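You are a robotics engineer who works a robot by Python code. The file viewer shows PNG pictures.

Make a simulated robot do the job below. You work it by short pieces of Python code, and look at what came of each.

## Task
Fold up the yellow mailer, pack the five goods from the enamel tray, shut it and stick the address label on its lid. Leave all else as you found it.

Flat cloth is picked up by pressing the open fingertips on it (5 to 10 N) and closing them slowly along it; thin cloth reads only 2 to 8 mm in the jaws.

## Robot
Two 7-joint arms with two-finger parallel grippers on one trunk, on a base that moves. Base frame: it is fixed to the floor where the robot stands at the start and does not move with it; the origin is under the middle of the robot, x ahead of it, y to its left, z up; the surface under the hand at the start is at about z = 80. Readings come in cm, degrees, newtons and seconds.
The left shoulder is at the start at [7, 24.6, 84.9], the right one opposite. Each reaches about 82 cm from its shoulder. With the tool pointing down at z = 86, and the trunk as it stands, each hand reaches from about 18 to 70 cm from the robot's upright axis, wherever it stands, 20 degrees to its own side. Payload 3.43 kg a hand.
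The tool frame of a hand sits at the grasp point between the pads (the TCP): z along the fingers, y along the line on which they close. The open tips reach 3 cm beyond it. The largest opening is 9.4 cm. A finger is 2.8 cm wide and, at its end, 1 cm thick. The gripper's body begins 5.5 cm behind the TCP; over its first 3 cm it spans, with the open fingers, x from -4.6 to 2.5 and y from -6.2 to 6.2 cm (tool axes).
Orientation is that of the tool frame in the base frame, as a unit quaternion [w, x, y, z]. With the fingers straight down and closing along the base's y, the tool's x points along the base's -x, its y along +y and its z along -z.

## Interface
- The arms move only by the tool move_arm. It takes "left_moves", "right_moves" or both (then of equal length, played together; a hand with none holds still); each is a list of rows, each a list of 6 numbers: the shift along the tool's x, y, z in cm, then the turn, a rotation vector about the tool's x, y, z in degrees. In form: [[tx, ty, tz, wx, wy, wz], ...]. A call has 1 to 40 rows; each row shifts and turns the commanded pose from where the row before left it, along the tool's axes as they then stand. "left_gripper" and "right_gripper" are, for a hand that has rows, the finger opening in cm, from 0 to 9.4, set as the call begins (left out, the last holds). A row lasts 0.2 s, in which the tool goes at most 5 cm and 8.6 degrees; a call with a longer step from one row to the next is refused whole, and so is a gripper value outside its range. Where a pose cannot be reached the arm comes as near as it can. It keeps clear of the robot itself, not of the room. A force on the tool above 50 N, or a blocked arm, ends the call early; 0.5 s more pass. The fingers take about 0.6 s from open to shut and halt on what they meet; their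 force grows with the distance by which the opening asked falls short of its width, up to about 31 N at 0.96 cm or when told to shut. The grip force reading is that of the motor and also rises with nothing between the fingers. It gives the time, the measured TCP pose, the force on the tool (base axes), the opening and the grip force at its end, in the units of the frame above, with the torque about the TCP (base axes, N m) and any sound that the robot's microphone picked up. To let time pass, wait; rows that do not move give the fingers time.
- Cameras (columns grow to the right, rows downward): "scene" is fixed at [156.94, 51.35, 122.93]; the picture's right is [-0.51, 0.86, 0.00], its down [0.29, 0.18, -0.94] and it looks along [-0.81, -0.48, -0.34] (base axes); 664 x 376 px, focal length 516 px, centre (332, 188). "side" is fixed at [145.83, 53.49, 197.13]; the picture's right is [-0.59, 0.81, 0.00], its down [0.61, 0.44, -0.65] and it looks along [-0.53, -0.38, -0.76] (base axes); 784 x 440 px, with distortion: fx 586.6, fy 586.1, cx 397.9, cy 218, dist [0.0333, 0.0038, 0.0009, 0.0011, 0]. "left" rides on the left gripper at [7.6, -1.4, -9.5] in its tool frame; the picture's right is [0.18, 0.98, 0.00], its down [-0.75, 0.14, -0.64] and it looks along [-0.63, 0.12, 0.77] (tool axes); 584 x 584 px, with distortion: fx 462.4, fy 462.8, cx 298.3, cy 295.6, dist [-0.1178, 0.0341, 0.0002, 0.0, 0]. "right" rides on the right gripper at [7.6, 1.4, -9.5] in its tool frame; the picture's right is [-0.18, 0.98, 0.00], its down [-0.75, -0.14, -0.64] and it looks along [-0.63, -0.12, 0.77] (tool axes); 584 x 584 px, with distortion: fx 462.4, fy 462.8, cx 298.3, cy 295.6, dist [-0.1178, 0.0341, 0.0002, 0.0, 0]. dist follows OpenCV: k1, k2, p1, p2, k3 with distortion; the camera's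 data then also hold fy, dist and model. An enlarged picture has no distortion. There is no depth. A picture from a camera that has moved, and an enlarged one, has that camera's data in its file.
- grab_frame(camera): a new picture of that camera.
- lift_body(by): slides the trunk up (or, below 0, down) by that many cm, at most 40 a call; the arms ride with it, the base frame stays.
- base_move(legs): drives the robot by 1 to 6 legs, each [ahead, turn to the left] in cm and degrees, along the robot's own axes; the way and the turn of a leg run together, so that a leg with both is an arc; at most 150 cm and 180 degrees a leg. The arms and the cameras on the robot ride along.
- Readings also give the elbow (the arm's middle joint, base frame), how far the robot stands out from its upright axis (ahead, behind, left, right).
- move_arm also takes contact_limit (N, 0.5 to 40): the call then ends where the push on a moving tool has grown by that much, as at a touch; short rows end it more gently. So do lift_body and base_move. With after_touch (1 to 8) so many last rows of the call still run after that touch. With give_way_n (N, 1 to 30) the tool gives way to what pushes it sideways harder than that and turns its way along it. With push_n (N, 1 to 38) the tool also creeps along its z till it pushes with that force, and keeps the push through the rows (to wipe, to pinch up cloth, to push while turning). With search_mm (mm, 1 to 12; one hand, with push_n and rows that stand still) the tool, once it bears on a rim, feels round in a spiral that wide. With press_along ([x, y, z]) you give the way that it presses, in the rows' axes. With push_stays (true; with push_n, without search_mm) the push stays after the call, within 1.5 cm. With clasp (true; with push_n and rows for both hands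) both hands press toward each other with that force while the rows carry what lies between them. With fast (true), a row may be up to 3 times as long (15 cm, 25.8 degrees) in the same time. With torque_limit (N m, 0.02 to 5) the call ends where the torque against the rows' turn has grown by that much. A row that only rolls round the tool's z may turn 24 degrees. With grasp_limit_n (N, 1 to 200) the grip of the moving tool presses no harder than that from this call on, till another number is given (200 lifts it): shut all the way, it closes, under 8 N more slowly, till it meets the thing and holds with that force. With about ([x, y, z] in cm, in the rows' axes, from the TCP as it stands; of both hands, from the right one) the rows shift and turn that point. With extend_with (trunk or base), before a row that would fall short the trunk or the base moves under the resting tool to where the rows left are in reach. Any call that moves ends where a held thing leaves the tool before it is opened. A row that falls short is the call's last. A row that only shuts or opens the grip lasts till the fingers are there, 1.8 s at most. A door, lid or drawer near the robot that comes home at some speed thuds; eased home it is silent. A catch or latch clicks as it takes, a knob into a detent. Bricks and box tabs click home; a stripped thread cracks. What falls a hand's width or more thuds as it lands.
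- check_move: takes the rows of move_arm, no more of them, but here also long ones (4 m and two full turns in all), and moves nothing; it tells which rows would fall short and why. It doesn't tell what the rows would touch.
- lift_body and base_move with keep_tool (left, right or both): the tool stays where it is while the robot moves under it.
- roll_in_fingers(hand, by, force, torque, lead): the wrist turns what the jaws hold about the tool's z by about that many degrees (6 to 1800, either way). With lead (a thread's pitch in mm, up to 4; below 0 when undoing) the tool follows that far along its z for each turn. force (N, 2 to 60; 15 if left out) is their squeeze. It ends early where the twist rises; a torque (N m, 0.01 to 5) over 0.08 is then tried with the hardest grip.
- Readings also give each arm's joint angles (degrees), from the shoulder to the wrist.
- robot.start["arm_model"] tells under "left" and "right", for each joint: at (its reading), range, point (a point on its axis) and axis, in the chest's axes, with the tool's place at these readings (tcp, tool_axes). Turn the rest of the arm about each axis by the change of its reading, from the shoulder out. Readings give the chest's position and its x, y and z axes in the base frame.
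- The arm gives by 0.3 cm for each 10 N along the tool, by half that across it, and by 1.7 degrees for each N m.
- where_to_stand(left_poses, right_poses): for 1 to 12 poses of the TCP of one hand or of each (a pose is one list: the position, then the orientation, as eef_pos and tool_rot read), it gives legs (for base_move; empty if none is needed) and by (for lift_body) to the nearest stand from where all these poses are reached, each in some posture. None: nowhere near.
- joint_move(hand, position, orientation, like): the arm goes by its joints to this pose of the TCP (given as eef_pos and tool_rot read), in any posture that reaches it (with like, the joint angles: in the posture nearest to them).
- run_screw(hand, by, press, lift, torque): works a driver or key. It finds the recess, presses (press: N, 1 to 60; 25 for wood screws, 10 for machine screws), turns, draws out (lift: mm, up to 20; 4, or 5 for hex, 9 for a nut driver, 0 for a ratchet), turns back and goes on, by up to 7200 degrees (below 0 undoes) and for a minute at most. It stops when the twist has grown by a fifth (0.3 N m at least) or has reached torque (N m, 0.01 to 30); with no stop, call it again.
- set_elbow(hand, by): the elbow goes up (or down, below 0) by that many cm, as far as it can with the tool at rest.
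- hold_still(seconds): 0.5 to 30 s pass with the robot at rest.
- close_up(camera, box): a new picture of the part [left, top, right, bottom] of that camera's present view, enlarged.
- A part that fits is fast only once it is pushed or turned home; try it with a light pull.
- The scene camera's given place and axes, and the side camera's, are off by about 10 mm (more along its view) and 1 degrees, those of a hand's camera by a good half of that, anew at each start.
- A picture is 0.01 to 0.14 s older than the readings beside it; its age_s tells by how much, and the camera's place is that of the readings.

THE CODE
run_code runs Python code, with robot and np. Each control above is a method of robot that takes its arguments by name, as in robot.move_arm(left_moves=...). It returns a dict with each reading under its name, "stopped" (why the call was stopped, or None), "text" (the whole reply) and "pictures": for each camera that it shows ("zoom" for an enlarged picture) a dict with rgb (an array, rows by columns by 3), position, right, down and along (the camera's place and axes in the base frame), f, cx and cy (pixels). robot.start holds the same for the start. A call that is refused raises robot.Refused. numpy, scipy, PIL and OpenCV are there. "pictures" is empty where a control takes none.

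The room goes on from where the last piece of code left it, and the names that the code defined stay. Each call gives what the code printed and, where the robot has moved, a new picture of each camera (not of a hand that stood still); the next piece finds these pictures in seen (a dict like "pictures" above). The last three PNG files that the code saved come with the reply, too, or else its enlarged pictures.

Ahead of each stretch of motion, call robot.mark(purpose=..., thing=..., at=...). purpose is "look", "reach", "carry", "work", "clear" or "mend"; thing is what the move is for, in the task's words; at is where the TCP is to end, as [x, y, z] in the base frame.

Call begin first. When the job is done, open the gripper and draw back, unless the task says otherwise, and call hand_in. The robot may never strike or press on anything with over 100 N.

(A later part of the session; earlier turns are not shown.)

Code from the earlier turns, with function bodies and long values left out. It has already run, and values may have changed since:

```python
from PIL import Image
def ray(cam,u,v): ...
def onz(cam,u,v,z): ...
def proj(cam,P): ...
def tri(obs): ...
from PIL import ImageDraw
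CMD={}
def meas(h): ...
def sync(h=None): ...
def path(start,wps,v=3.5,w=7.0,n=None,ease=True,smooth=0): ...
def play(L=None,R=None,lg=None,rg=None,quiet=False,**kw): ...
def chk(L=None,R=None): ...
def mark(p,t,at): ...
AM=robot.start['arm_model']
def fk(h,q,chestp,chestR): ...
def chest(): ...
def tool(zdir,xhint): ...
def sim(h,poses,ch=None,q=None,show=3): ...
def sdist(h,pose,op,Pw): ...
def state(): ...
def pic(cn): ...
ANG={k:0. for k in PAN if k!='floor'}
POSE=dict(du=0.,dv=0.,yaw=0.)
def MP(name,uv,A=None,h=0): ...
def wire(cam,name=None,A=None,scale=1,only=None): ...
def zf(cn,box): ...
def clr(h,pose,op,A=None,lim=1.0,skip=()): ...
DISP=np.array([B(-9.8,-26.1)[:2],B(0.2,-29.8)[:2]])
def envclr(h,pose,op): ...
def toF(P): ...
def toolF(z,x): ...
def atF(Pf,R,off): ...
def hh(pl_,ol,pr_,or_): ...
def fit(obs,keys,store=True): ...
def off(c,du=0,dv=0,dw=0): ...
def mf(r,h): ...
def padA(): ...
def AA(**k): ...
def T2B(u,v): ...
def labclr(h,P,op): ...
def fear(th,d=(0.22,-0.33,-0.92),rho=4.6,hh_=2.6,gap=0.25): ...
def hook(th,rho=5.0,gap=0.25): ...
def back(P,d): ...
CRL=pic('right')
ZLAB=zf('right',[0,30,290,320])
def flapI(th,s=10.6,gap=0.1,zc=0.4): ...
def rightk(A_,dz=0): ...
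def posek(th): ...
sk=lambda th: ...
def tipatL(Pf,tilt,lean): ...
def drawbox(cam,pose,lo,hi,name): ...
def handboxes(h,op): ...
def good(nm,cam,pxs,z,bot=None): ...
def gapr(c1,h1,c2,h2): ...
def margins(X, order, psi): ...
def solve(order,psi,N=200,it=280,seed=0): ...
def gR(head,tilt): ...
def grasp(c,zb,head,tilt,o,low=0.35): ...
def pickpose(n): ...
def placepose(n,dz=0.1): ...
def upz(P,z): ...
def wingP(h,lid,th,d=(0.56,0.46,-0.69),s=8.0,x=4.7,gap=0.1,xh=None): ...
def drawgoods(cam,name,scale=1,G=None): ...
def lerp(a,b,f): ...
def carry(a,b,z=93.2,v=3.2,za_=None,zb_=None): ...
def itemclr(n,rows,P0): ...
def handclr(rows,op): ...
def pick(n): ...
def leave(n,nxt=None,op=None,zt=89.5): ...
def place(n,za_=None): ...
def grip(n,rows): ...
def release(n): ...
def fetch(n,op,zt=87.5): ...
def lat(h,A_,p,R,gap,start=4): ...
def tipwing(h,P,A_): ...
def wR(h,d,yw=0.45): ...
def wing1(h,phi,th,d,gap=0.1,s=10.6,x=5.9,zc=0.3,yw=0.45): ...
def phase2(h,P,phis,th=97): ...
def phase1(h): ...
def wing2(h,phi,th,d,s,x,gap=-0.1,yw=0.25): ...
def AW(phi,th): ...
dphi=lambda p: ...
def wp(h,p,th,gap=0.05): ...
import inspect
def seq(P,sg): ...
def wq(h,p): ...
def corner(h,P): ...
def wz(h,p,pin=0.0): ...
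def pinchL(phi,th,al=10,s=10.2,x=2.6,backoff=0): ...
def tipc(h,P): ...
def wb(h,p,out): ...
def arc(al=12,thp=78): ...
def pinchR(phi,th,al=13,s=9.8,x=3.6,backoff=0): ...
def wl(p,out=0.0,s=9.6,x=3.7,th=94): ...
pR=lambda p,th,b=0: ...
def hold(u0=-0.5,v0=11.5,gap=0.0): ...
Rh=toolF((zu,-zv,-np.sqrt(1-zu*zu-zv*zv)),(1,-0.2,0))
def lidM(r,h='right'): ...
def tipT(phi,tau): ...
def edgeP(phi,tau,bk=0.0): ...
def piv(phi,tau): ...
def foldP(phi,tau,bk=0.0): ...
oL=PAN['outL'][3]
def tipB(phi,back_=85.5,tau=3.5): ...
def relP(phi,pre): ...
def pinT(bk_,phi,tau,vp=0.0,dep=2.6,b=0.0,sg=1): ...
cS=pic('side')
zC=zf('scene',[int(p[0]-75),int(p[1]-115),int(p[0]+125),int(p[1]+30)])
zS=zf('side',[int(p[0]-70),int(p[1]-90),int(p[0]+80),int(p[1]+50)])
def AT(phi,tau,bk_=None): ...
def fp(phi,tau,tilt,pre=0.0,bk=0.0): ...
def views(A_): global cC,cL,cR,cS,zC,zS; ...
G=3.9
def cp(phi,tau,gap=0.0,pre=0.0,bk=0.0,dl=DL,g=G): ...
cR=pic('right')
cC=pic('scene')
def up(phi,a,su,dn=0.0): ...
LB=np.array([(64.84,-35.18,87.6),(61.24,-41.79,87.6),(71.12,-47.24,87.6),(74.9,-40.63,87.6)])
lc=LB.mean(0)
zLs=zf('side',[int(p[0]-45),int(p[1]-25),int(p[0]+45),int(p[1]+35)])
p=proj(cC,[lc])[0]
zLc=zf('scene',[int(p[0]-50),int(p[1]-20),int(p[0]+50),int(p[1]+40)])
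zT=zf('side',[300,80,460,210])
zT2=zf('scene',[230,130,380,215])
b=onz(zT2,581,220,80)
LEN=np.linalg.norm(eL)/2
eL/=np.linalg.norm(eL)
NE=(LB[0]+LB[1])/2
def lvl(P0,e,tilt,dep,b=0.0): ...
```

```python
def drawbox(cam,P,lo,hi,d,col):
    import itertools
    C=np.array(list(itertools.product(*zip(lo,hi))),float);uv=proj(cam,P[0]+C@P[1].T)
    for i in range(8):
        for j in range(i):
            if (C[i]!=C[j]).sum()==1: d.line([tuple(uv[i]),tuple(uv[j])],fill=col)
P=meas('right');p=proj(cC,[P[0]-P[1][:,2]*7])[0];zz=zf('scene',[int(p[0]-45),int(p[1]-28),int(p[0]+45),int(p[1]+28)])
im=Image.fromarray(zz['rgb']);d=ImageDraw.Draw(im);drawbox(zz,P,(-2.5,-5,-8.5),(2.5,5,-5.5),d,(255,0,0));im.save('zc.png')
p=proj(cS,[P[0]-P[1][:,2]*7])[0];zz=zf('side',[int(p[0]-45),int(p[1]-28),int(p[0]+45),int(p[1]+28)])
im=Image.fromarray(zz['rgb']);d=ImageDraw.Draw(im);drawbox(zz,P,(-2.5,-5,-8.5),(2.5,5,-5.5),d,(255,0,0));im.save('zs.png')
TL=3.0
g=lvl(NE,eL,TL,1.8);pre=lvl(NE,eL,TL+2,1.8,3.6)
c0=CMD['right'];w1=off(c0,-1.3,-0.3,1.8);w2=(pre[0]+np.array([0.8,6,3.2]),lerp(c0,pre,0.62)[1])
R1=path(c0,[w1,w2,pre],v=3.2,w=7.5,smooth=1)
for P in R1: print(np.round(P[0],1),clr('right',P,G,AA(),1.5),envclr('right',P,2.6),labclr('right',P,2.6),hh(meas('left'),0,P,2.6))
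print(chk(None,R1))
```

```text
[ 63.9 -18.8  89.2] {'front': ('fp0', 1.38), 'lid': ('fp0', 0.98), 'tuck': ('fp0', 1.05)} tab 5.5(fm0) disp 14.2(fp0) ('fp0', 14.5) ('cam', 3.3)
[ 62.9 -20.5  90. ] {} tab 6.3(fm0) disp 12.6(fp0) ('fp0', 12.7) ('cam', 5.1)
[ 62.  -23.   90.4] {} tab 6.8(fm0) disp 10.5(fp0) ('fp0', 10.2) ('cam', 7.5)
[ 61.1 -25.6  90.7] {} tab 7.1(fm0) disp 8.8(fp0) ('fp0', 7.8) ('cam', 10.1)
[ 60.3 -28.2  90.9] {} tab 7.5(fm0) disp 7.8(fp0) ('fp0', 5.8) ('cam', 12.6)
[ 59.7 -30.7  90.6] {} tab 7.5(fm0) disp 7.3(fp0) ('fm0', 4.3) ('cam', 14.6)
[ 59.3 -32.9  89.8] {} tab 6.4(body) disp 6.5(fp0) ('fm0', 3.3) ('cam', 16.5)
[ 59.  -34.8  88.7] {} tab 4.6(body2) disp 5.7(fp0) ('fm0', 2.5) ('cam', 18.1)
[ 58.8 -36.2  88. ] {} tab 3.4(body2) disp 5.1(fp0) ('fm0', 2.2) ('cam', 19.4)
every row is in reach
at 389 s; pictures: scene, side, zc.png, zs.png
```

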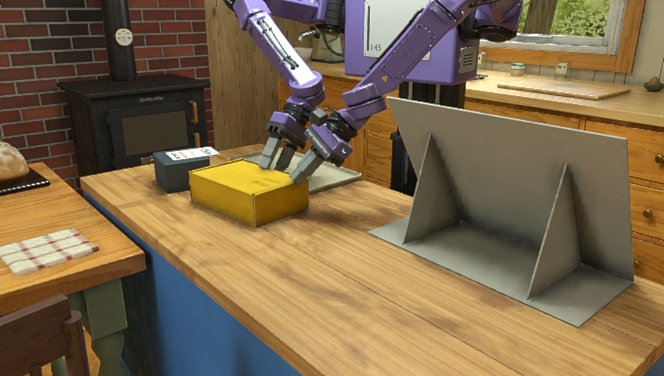

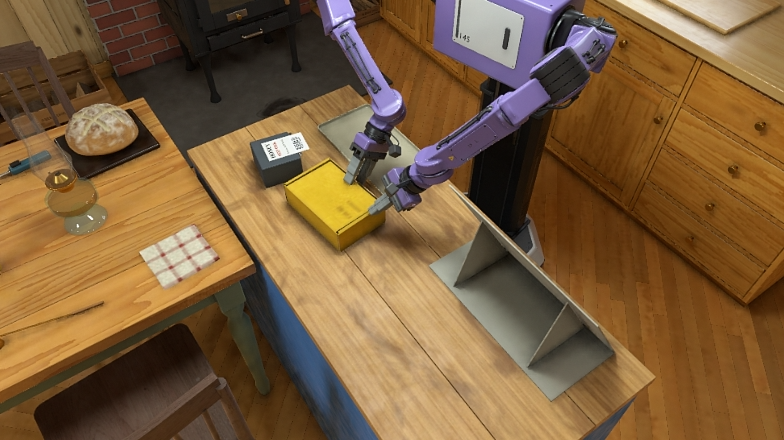

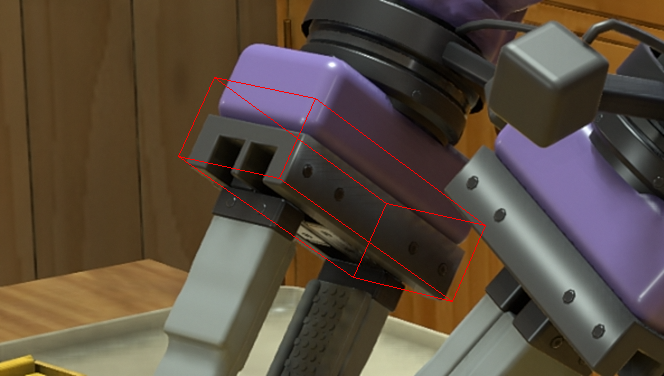

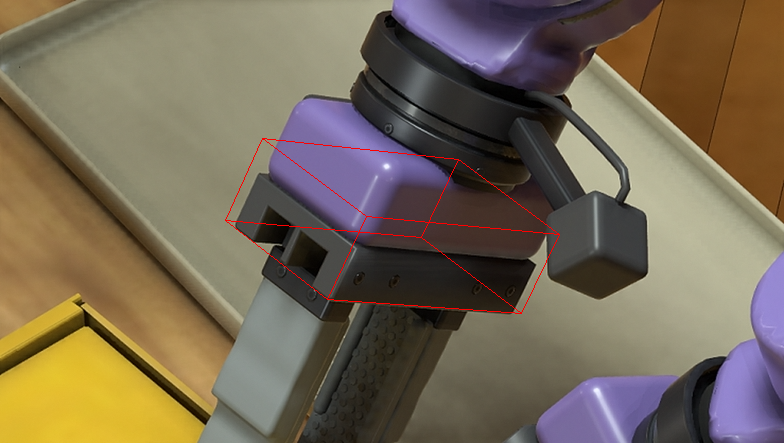

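```python
mark('reach','address label',g[0])
r=play(None,R1)
A_=AT(90,88);views(A_);state()
zr=zf('right',[170,100,450,380])
im=Image.fromarray(zr['rgb']);d=ImageDraw.Draw(im);uv=proj(zr,np.vstack([LB,LB[:1]]));d.line([tuple(a) for a in uv],fill=(255,0,0));im.save('h.png');print(uv)
```

```text
t=391.2 stop=None
 right p=[58.85, -36.27, 88.12] F=[0.0, -0.3, 0.5] T=[-0.02, 0.0, 0.02] w=3.9 g=0.0
 right joints allow a turn about the tool's z of: [170.0, -110.0]
left [114.  15.  32.  97.  19.   5. 137.] tcp [-11.08   3.35   9.84] elb [-35.  29.  49.] wr [-20.  12.  24.] stand 3.1 chest z 119.73
right [100.   6.   9. 118. -29. 132.  38.] tcp [-19.33 -28.86   8.12] elb [-30. -29.  42.] wr [-37. -23.  10.] stand 37.9 chest z 119.73
[[ 228.99  -10.08]
 [ 316.65  412.92]
 [ 338.48  148.98]
 [ 291.11 -166.8 ]
 [ 228.99  -10.08]]
at 391 s; pictures: scene, right, side, zc.png, zs.png, h.png
```

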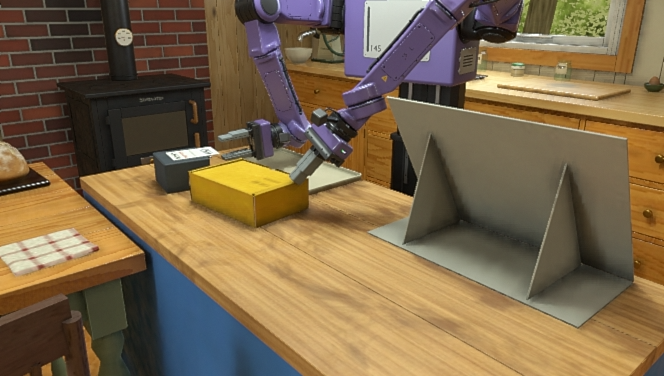

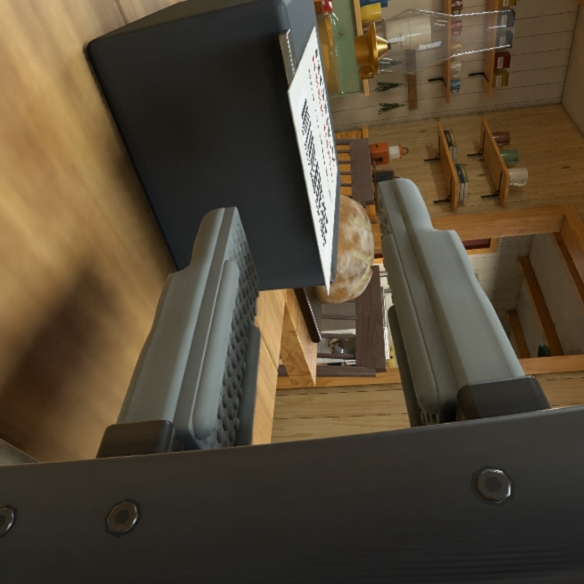

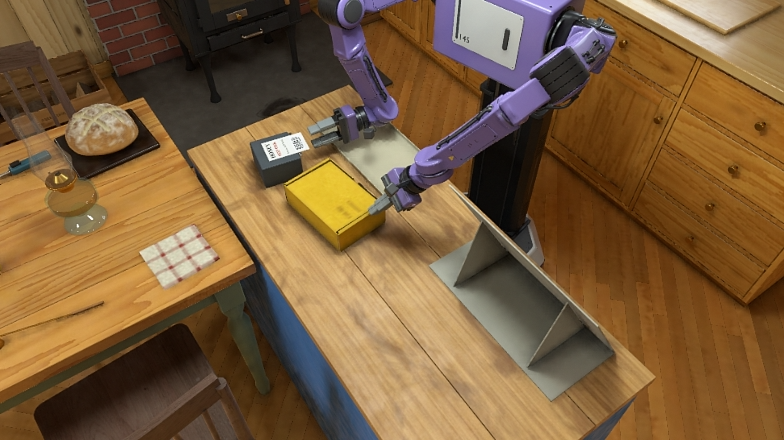

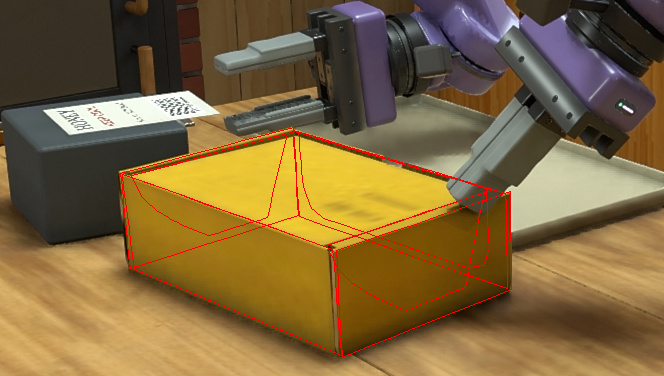

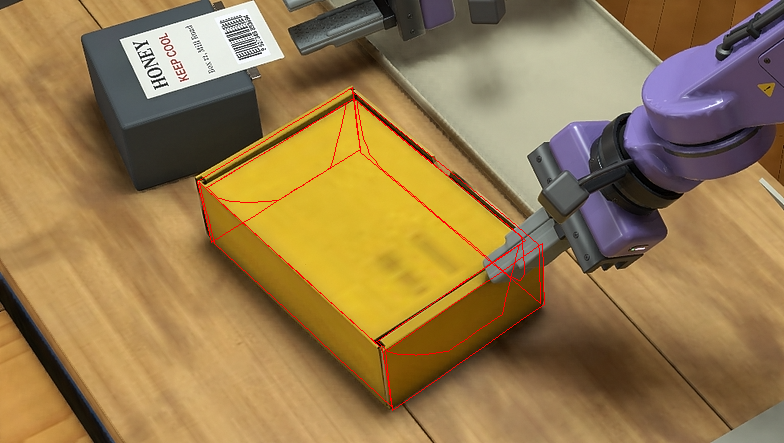

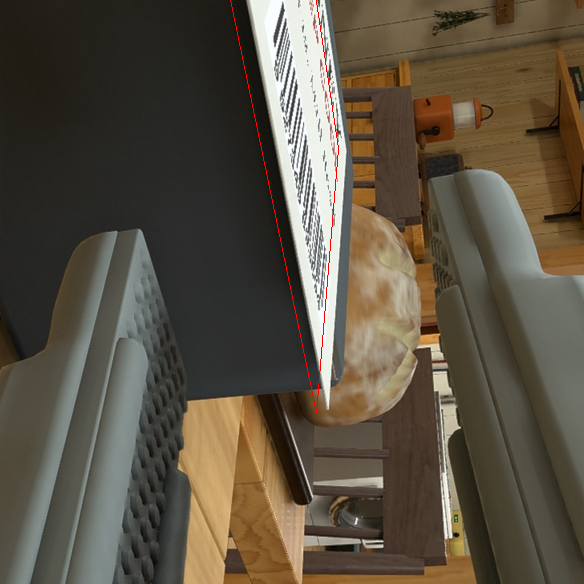

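```python
T_=[tri([(cR,288,92),(zLs,573,206),(zLc,507,136)]),tri([(cR,328,295),(zLs,507,83),(zLc,443,93)]),tri([(cR,339,175),(zLs,216,166),(zLc,167,128)]),tri([(cR,315,26),(zLs,276,295),(zLc,217,177)])]
for t in T_: print(t[0],np.round(t[1],2))
LB2=np.array([t[0] for t in T_])
eL=(LB2[3]+LB2[2]-LB2[0]-LB2[1]);print(eL/2);eL[2]=0;eL/=np.linalg.norm(eL);NE=(LB2[0]+LB2[1])/2
NE[2]=np.mean([onz(cR,288,92,87.7)[2]]+[87.7]);NE[2]=max(87.7,min(87.8,(LB2[0,2]+LB2[1,2])/2))
print(NE,np.degrees(np.arctan2(eL[1],eL[0])))
g=lvl(NE,eL,TL,1.8);print(g[0],envclr('right',g,2.6))
```

```text
[ 64.91 -35.15  87.61] [0.23 0.09 0.15]
[ 61.35 -41.7   87.63] [0.19 0.11 0.17]
[ 70.95 -47.49  87.62] [0.29 0.19 0.12]
[ 74.77 -40.72  87.63] [0.21 0.07 0.15]
[ 9.73 -5.68  0.01]
[ 63.13 -38.42  87.7 ] -30.278268677219085
[ 62.09 -37.82  87.76] tab 2.8(body2) disp 1.4(fm0)
at 391 s; pictures: none, as the robot has not moved
```

```python
hd=np.radians(-29.6);eL=np.array([np.cos(hd),np.sin(hd),0]);NE=np.array([63.1,-38.45,87.68])
g=lvl(NE,eL,TL,1.8)
mark('reach','address label',g[0])
r=play(None,path(CMD['right'],[g],v=1.4),rg=2.0)
print(meas('right')[0]-g[0])
r=play(None,[g],rg=0,grasp_limit_n=15)
cR=pic('right');cS=pic('side');cC=pic('scene')
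p=proj(cS,[lc])[0];zLs=zf('side',[int(p[0]-35),int(p[1]-30),int(p[0]+55),int(p[1]+30)])
p=proj(cC,[lc])[0];zLc=zf('scene',[int(p[0]-40),int(p[1]-25),int(p[0]+60),int(p[1]+35)])
Image.fromarray(zLs['rgb']).save('zs.png');Image.fromarray(zLc['rgb']).save('zc.png')
```

```text
t=392.5 stop=None
 right p=[62.0, -37.98, 87.89] F=[0.3, -0.4, 0.8] T=[0.01, -0.01, 0.0] w=1.98 g=0.0
 right joints allow a turn about the tool's z of: [170.0, -240.0]
[-0.06 -0.12  0.15]
t=393.5 stop=None
 right p=[62.1, -37.77, 87.94] F=[-0.7, -0.3, 2.4] T=[-0.14, -0.19, -0.06] w=0.0 g=27.3
 right joints allow a turn about the tool's z of: [170.0, -240.0]
at 394 s; pictures: scene, right, side, zs.png, zc.png
```

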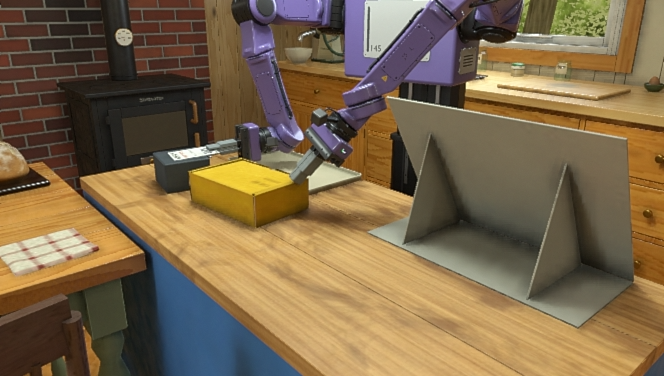

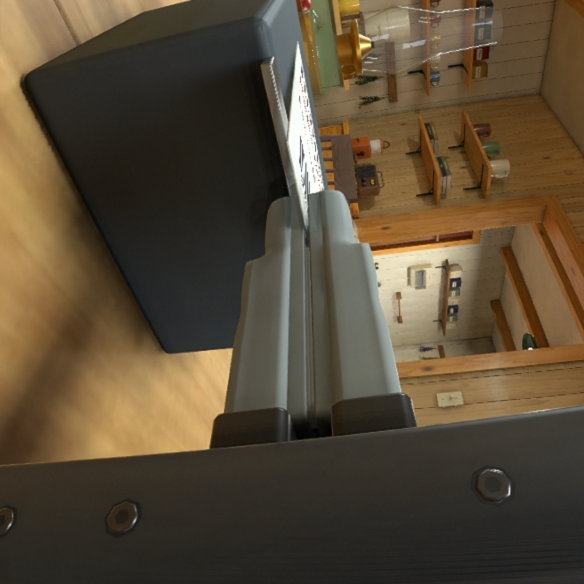

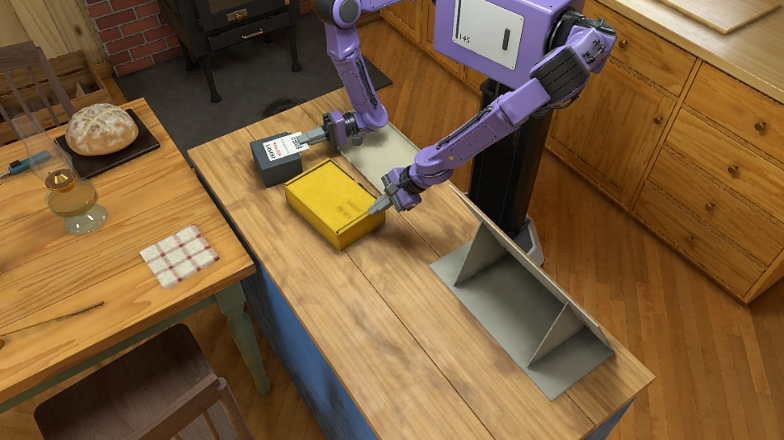

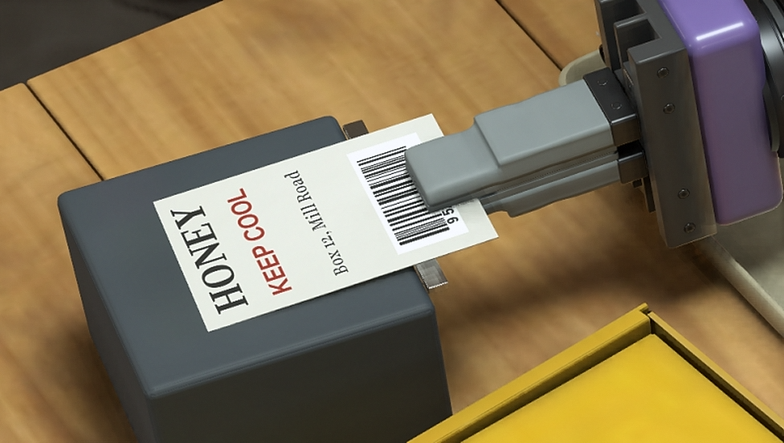

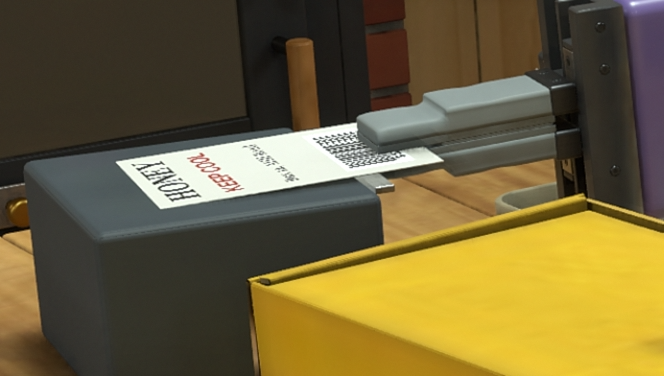

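```python
c0=CMD['right'];U=np.array([0,0,1.])
R1=[(c0[0]-eL*a+U*b,c0[1]) for a,b in((0.15,0.2),(0.5,0.6),(1.1,1.2),(1.9,2.0),(2.6,2.7),(3.0,3.1))]
mark('carry','address label',R1[-1][0])
r=play(None,R1,contact_limit=10)
cR=pic('right');cS=pic('side');cC=pic('scene')
p=proj(cS,[lc])[0];zLs=zf('side',[int(p[0]-35),int(p[1]-40),int(p[0]+65),int(p[1]+30)])
p=proj(cC,[lc])[0];zLc=zf('scene',[int(p[0]-40),int(p[1]-30),int(p[0]+65),int(p[1]+35)])
Image.fromarray(zLs['rgb']).save('zs.png');Image.fromarray(zLc['rgb']).save('zc.png')
```

```text
t=395.8 stop=None
 right p=[59.48, -36.44, 90.82] F=[-1.1, -0.8, -0.4] T=[-0.02, 0.04, 0.01] w=0.0 g=26.6
 right joints allow a turn about the tool's z of: [180.0, -110.0]
at 396 s; pictures: scene, right, side, zs.png, zc.png
```

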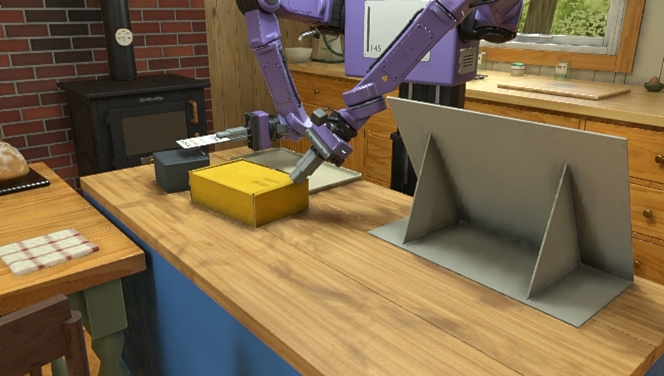

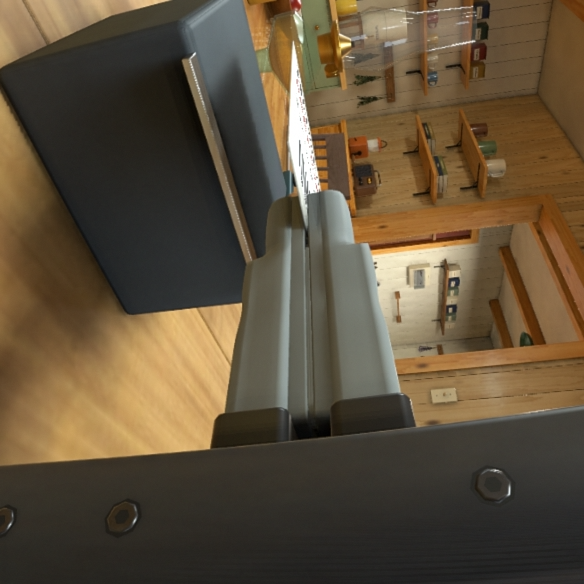

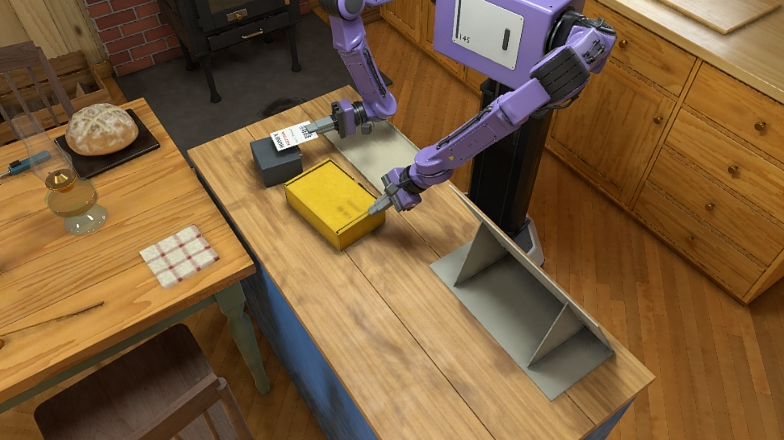

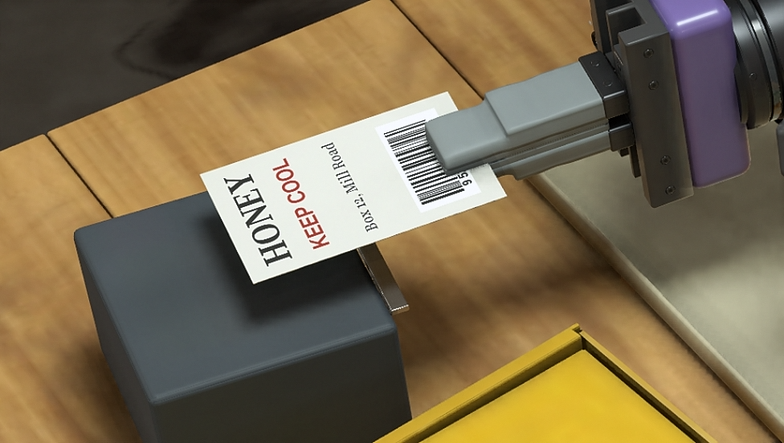

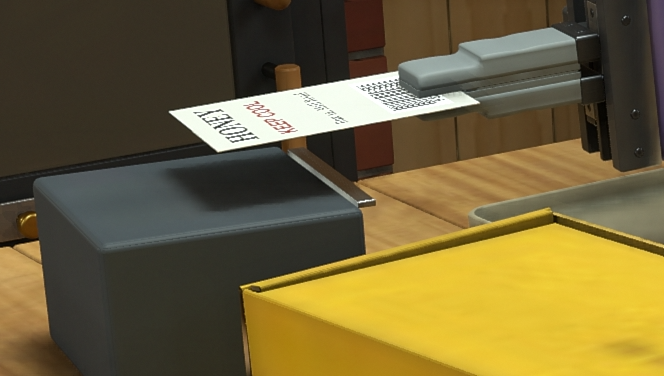

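```python
P=meas('right')
T_=[tri([(cR,288,140),(zLs,507,196),(zLc,480,104)]),tri([(zLs,200,174),(zLc,168,111)]),tri([(cR,294,37),(zLs,253,283),(zLc,217,152)])]
for t in T_: print(np.round(P[1].T@(t[0]-P[0]),2),np.round(t[1],2))
def onpl(cam,u,v,p0,n):
    o,d=ray(cam,u,v);return o+d*((p0-o)@n)/(d@n)
Q=np.array([P[1].T@(onpl(zLs,u,v,P[0],P[1][:,1])-P[0]) for u,v in((507,196),(448,92),(200,174),(253,283))]);print(Q)
obs=[(zS,'lid',(14.3,10.2),(377,342)),(zS,'lid',(28.55,-10.2),(356,97)),(zS,'outL',oL[2],(383,348)),(zS,'outL',oL[3],(392,407)),(zS,'outL',oL[0],(543,304)),(zC,'outL',oL[2],(335,250)),(zC,'outL',oL[3],(342,355)),(zC,'outL',oL[0],(510,289)),(zC,'outL',oL[1],(510,192)),(zC,'lid',(14.3,10.2),(326,246))]
o=fit(obs,['du','dv','yaw','back','lid'],store=False)
zS2=zf('side',[275,150,395,255]);wire(zS2,'zs.png',AT(91,88),1,['lid','spL','spR','front']);Image.fromarray(zS2['rgb']).save('zc.png')
```

```text
[3.88 0.05 1.28] [0.2  0.03 0.2 ]
[-3.93 -0.07 12.6 ] [0.04 0.04]
[ 3.89  0.11 12.62] [0.16 0.05 0.18]
[[ 3.83  0.    1.24]
 [-3.68 -0.    1.26]
 [-3.83 -0.   12.57]
 [ 3.75  0.   12.56]]
{'du': -7.3, 'dv': -9.87, 'yaw': -3.09, 'back': 89.71, 'lid': 90.71} res [-1. -2. -0.  0.  1.  2. -0.  2.  1. -1.  0. -0. -1.  1.  1. -0. -0. -1. -1. -1.]
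at 396 s; pictures: zs.png, zc.png
```

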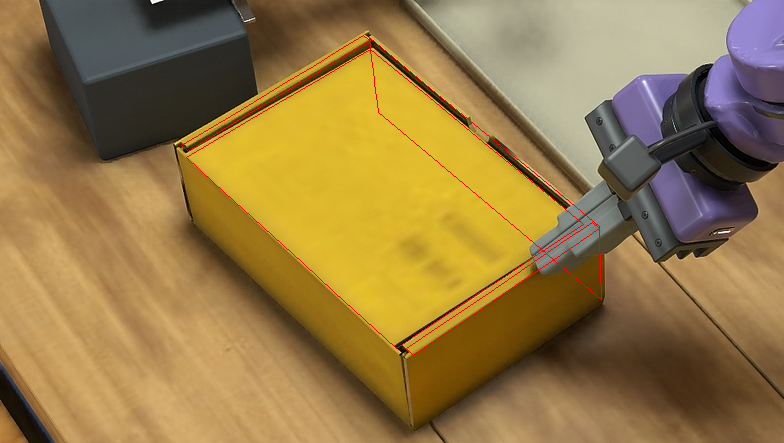

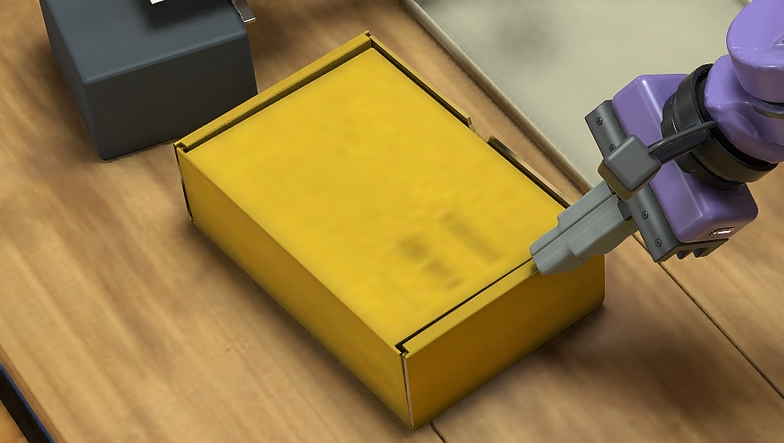

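```python
POSE.update(du=-7.27,dv=-9.85,yaw=-3.0);ANG.update(back=89.2,lid=91.7,tuck=88)
cs_=[toF(onz(zS2,u,v,z)) for u,v,z in((186,152,87.2),(397,347,87.2),(369,48,87.0))];print(cs_,(cs_[1]+cs_[2])/2,toF(MP('lid',(21.43,0))[0]))
UC=0.2;WL=7.25
def labP(dw,tilt=11,du=0,dv=0,yw=0.6):
    a=np.radians(tilt);y=np.radians(yw);R=toolF((np.cos(a)*np.cos(y),np.cos(a)*np.sin(y),-np.sin(a)),(-np.sin(y),np.cos(y),0))
    return atF((UC+5.66+du,dv,WL+dw),R,(-0.04,0,12.57))
def lcorn(P): return toF(P[0]+Q@P[1].T)
print(lcorn(labP(0)),clr('right',labP(0),0,AA(),1.2),clr('right',labP(0),0.8,AA(),1.2))
def lpress(u,v,dw,R=None):
    R=Rh if R is None else R
    C=np.array([(x,y,3) for x in(-1.3,1.3) for y in(-0.8,0.8)]);k=np.argmin((C@R.T)[:,2])
    return atF((u,v,WL+dw),R,C[k])
hvL=lpress(4.7,0.3,3.2);hvR=labP(1.0,10)
cl=CMD['left'];L1=path(cl,[off(cl,0.3,0,3.2),off(hvL,-1,3,0.8),hvL],v=2.4,n=10,smooth=1)
c0=CMD['right'];R1=path(c0,[off(labP(2.6,7),-0.8,-6,0),hvR],v=3,n=10,smooth=1)
for a,b in zip(L1,R1):
    LP=b[0]+np.array([(x,0,z) for x in np.linspace(-3.8,3.8,9) for z in np.linspace(1.3,12.6,12)])@b[1].T
    print(toF(a[0]),toF(b[0]),hh(a,0,b,0),'lab-left %.1f'%min(sdist('left',a,0,LP).values()),'lab low %.1f'%toF(LP)[:,2].min(),clr('right',b,0,AA(),1.5),clr('left',a,0,AA(),1.0))
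sim('left',L1+[lpress(4.7,0.3,0)]);print(chk(L1+[lpress(4.7,0.3,0)],R1+[labP(0)]))
```

```text
[array([  7.35, -10.48,   7.2 ]), array([ 7.48, 10.26,  7.2 ]), array([ -6.62, -10.21,   7.  ])] [0.43 0.02 7.1 ] [ 0.27 -0.    7.04]
[[-5.31  3.76  9.41]
 [-5.2  -3.76  9.41]
 [ 5.9  -3.79  7.25]
 [ 5.81  3.79  7.25]] {'front': ('fm2', 1.07), 'lid': ('fm0', 1.12)} {'front': ('fm2', 0.81), 'lid': ('fm0', 0.73), 'tuck': ('fm1', 0.84)}
[-4.42 12.9  11.15] [-10.13 -18.25  10.9 ] ('cam', 17.7) lab-left 25.9 lab low 10.2 {} {}
[-4.01 12.55 12.51] [ -9.71 -16.35  10.97] ('cam', 16.2) lab-left 23.5 lab low 10.1 {} {}
[-3.05 11.46 13.27] [ -9.22 -14.18  11.06] ('cam', 14.0) lab-left 20.3 lab low 10.0 {} {}
[-1.79  9.94 13.56] [ -8.74 -12.02  11.15] ('cam', 12.1) lab-left 16.7 lab low 10.0 {} {}
[-0.51  8.4  13.81] [-8.26 -9.85 11.23] ('cam', 10.9) lab-left 12.8 lab low 9.9 {} {}
[ 0.77  6.85 14.05] [-7.78 -7.68 11.29] ('cam', 10.4) lab-left 8.8 lab low 9.9 {} {}
[ 2.04  5.3  14.28] [-7.36 -5.52 11.21] ('fp0', 9.5) lab-left 5.0 lab low 9.6 {} {}
[ 3.12  3.66 14.3 ] [-7.01 -3.35 10.95] ('fp0', 7.3) lab-left 2.4 lab low 9.1 {} {}
[ 3.81  2.1  14.03] [-6.72 -1.45 10.65] ('fp1', 6.5) lab-left 1.8 lab low 8.6 {} {}
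[ 4.19  0.94 13.72] [-6.52 -0.09 10.43] ('fp1', 5.5) lab-left 1.9 lab low 8.2 {} {}
2 [119.  10.  30.  96.  24.   1. 141.] err 0.00 stand 4.6 elb [-36.  26.  52.] wr [-18.  11.  28.] d 46.4
5 [118.  -3.  27.  83.  31.  -7. 149.] err 0.00 stand 8.4 elb [-35.  20.  51.] wr [-15.   6.  28.] d 50.9
8 [115. -15.  21.  68.  36. -14. 159.] err 0.00 stand 12.4 elb [-35.  14.  49.] wr [-12.   1.  28.] d 55.1
10 [108. -18.  20.  62.  35. -14. 159.] err 0.00 stand 12.1 elb [-34.  13.  45.] wr [-12.  -0.  25.] d 56.7
every row is in reach
at 396 s; pictures: scene, side
```

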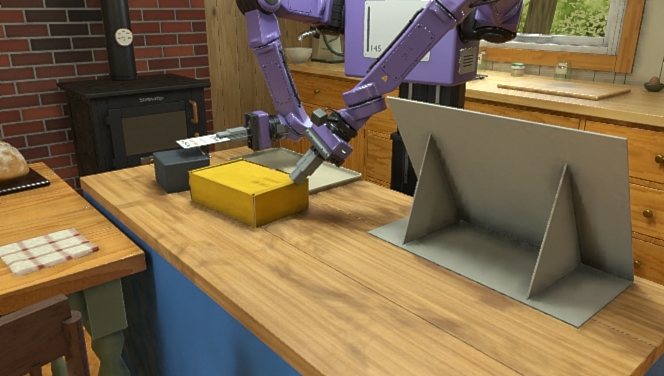

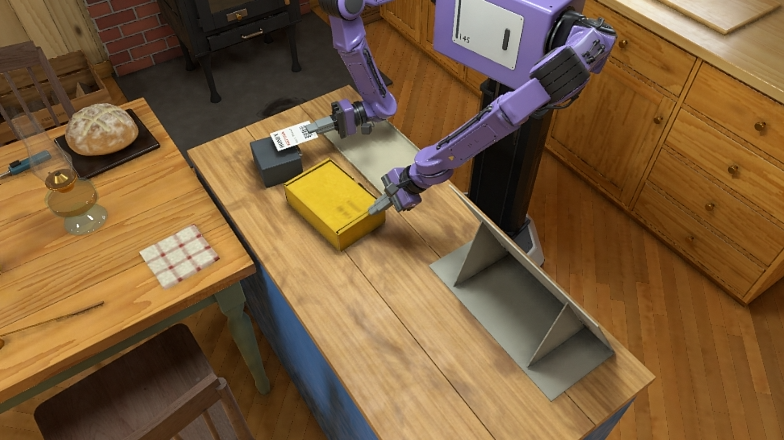

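```python
UC=0.3
hvL=lpress(4.8,1.3,3.4);hvR=labP(1.0,10)
L1=path(cl,[off(cl,0.3,0,3.4),off(hvL,-1,3,0.8),hvL],v=2.4,n=10,smooth=1)
R1=path(c0,[off(labP(2.6,7),-0.8,-6,0),hvR],v=3,n=10,smooth=1)
mark('carry','address label',labP(0)[0])
r=play(L1,R1)
print(toF(meas('left')[0])-toF(hvL[0]),toF(meas('right')[0])-toF(hvR[0]),lcorn(meas('right')))
cL=pic('left');cR=pic('right');cS=pic('side');cC=pic('scene')
zS2=zf('side',[275,150,395,255]);p=proj(cC,[MP('floor',(0,0))[0]])[0];zC=zf('scene',[int(p[0]-75),int(p[1]-85),int(p[0]+85),int(p[1]+30)])
def labwire(cam,P,name=None):
    im=Image.fromarray(wire(cam,None,AA(),1,['lid']));d=ImageDraw.Draw(im);W=P[0]+Q@P[1].T;uv=proj(cam,np.vstack([W,W[:1]]));d.line([tuple(a) for a in uv],fill=(0,0,255))
    if name: im.save(name)
    return np.array(im)
labwire(zS2,meas('right'),'zs.png');labwire(zC,meas('right'),'zc.png');labwire(cL,meas('right'),'h.png');state()
```

```text
! left off by [ 0.08  0.01 -0.88] 0.1 deg
t=399.2 stop=None
 left p=[78.25, -18.19, 93.04] F=[-0.2, -0.4, 0.7] T=[0.01, -0.03, -0.02] w=0.01 g=24.6
 right p=[67.13, -18.08, 90.42] F=[0.4, 0.4, -0.6] T=[-0.04, -0.01, 0.02] w=0.0 g=26.7
 left joints allow a turn about the tool's z of: [360.0, -20.0] | right joints allow a turn about the tool's z of: [190.0, -80.0]
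[ 0.08  0.03 -0.88] [-0.13 -0.05 -0.01] [[-5.38  3.7  10.2 ]
 [-5.27 -3.81 10.19]
 [ 5.86 -3.83  8.15]
 [ 5.76  3.75  8.16]]
left [113. -17.  20.  66.  38. -15. 158.] tcp [-2.8  -8.12 13.04] elb [-35.  14.  48.] wr [-11.   1.  27.] stand 12.1 chest z 119.6
right [103.   0.  29. 109. -20. 110.  28.] tcp [-13.82  -9.65  10.42] elb [-30. -24.  43.] wr [-33.  -9.  14.] stand 20.6 chest z 119.6
at 399 s; pictures: scene, right, left, side, zs.png, zc.png, h.png
```

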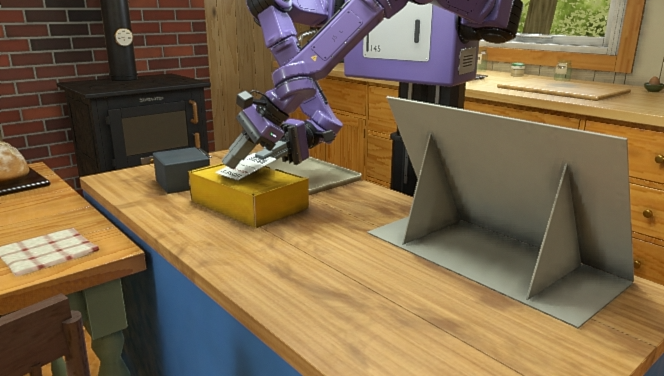

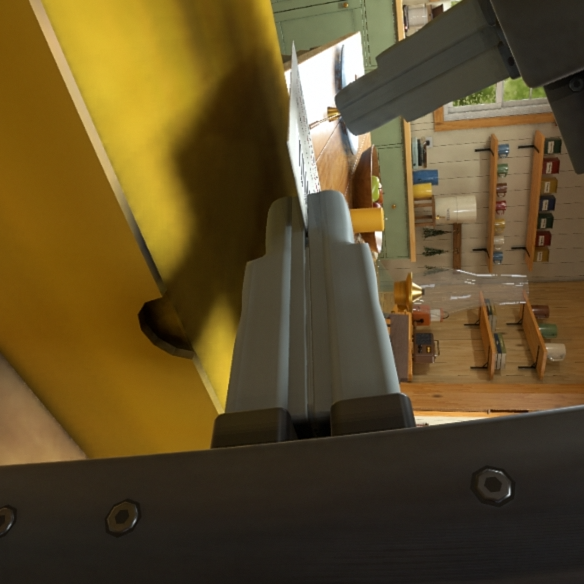

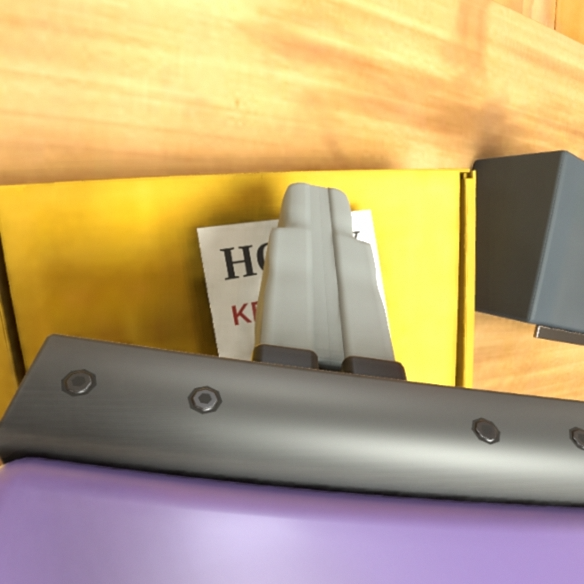

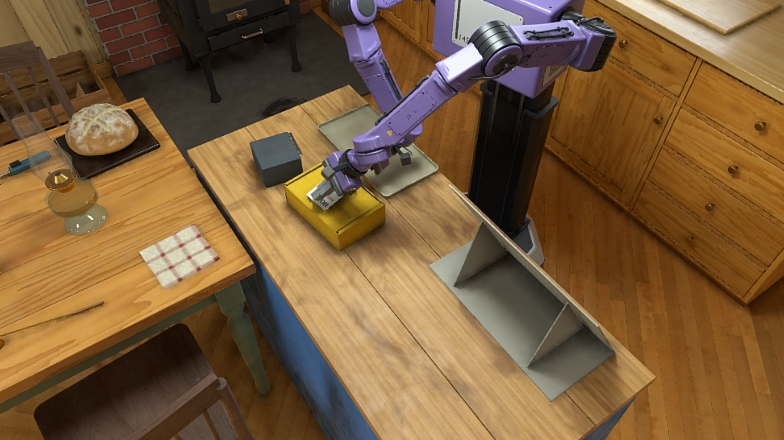

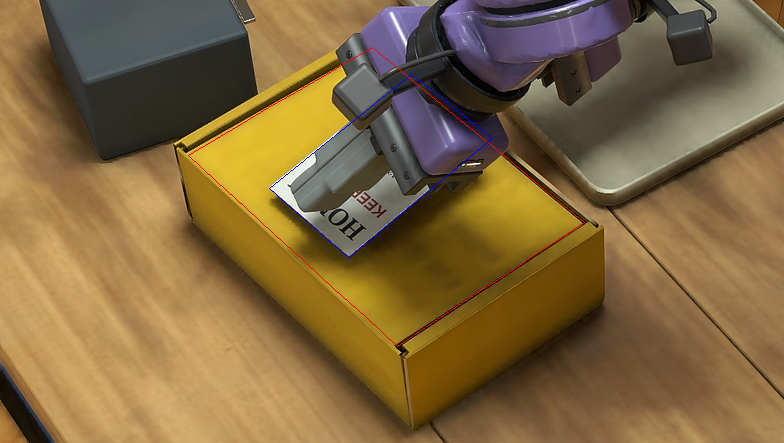

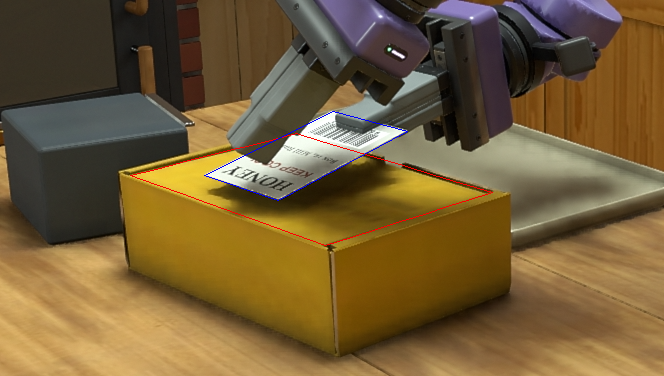

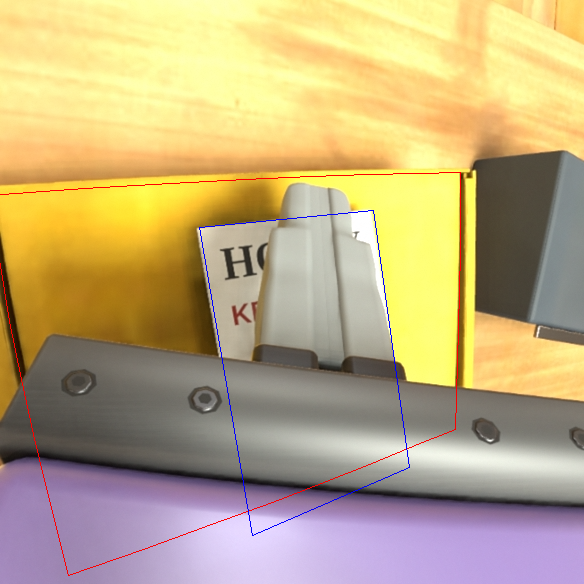

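```python
sync('left')
pl=labP(0.03,10.5,du=0.12,dv=0.05)
R1=path(CMD['right'],[pl],n=4);L1=path(CMD['left'],[lpress(4.8,1.3,0.8)],n=4)
mark('carry','address label',pl[0])
r=play(L1,R1,contact_limit=2.5);print(lcorn(meas('right')),mf(r,'right'))
if not r['stopped']:
    mark('work','address label',lpress(4.8,1.3,0.1)[0])
    r=play([lpress(4.8,1.3,d) for d in(0.5,0.28,0.12,0.0,-0.1,-0.1,-0.1)],None,contact_limit=3)
    print(mf(r,'left'),mf(r,'right'),toF(meas('left')[0])-toF(lpress(4.8,1.3,0)[0]))
def look2():
    global cL,cR,cS,cC,zS2,zC
    cL=pic('left');cR=pic('right');cS=pic('side');cC=pic('scene')
    zS2=zf('side',[275,150,395,255]);p=proj(cC,[MP('floor',(0,0))[0]])[0];zC=zf('scene',[int(p[0]-60),int(p[1]-65),int(p[0]+65),int(p[1]+10)])
    Image.fromarray(zS2['rgb']).save('zs.png');Image.fromarray(zC['rgb']).save('zc.png');Image.fromarray(np.hstack([cL['rgb'],cR['rgb']])).save('h.png')
look2()
```

```text
t=400.6 stop=None
 left p=[78.21, -18.2, 91.43] F=[-0.4, -0.2, 0.9] T=[-0.03, 0.03, -0.03] w=0.01 g=24.2
 right p=[67.18, -18.03, 89.69] F=[0.2, -0.5, 0.1] T=[0.0, 0.01, 0.03] w=0.0 g=26.1
 left joints allow a turn about the tool's z of: [360.0, -20.0] | right joints allow a turn about the tool's z of: [190.0, -80.0]
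[[-5.35  3.76  9.45]
 [-5.22 -3.75  9.47]
 [ 5.9  -3.75  7.37]
 [ 5.78  3.83  7.34]] [ 0.3  -0.45  0.1 ]
t=402.4 stop=stopped in row 7 (left hand): the force on the tool changed by as much as was asked; the commanded pose now lies on the row's line, as far along as the tool got
 left p=[78.2, -18.29, 90.71] F=[0.0, -0.2, 1.5] T=[0.0, 0.02, 0.02] w=0.01 g=24.6
 left joints allow a turn about the tool's z of: [360.0, -30.0] | stopped in row 7 (left hand): the force on the tool changed by as much as was asked; the commanded pose now lies on the row's line, as far along as the tool got
[-0.58  0.25  3.17] [ 0.44 -0.14 -1.9 ] [ 0.05 -0.08  0.19]
at 402 s; pictures: scene, right, left, side, zs.png, zc.png, h.png
```

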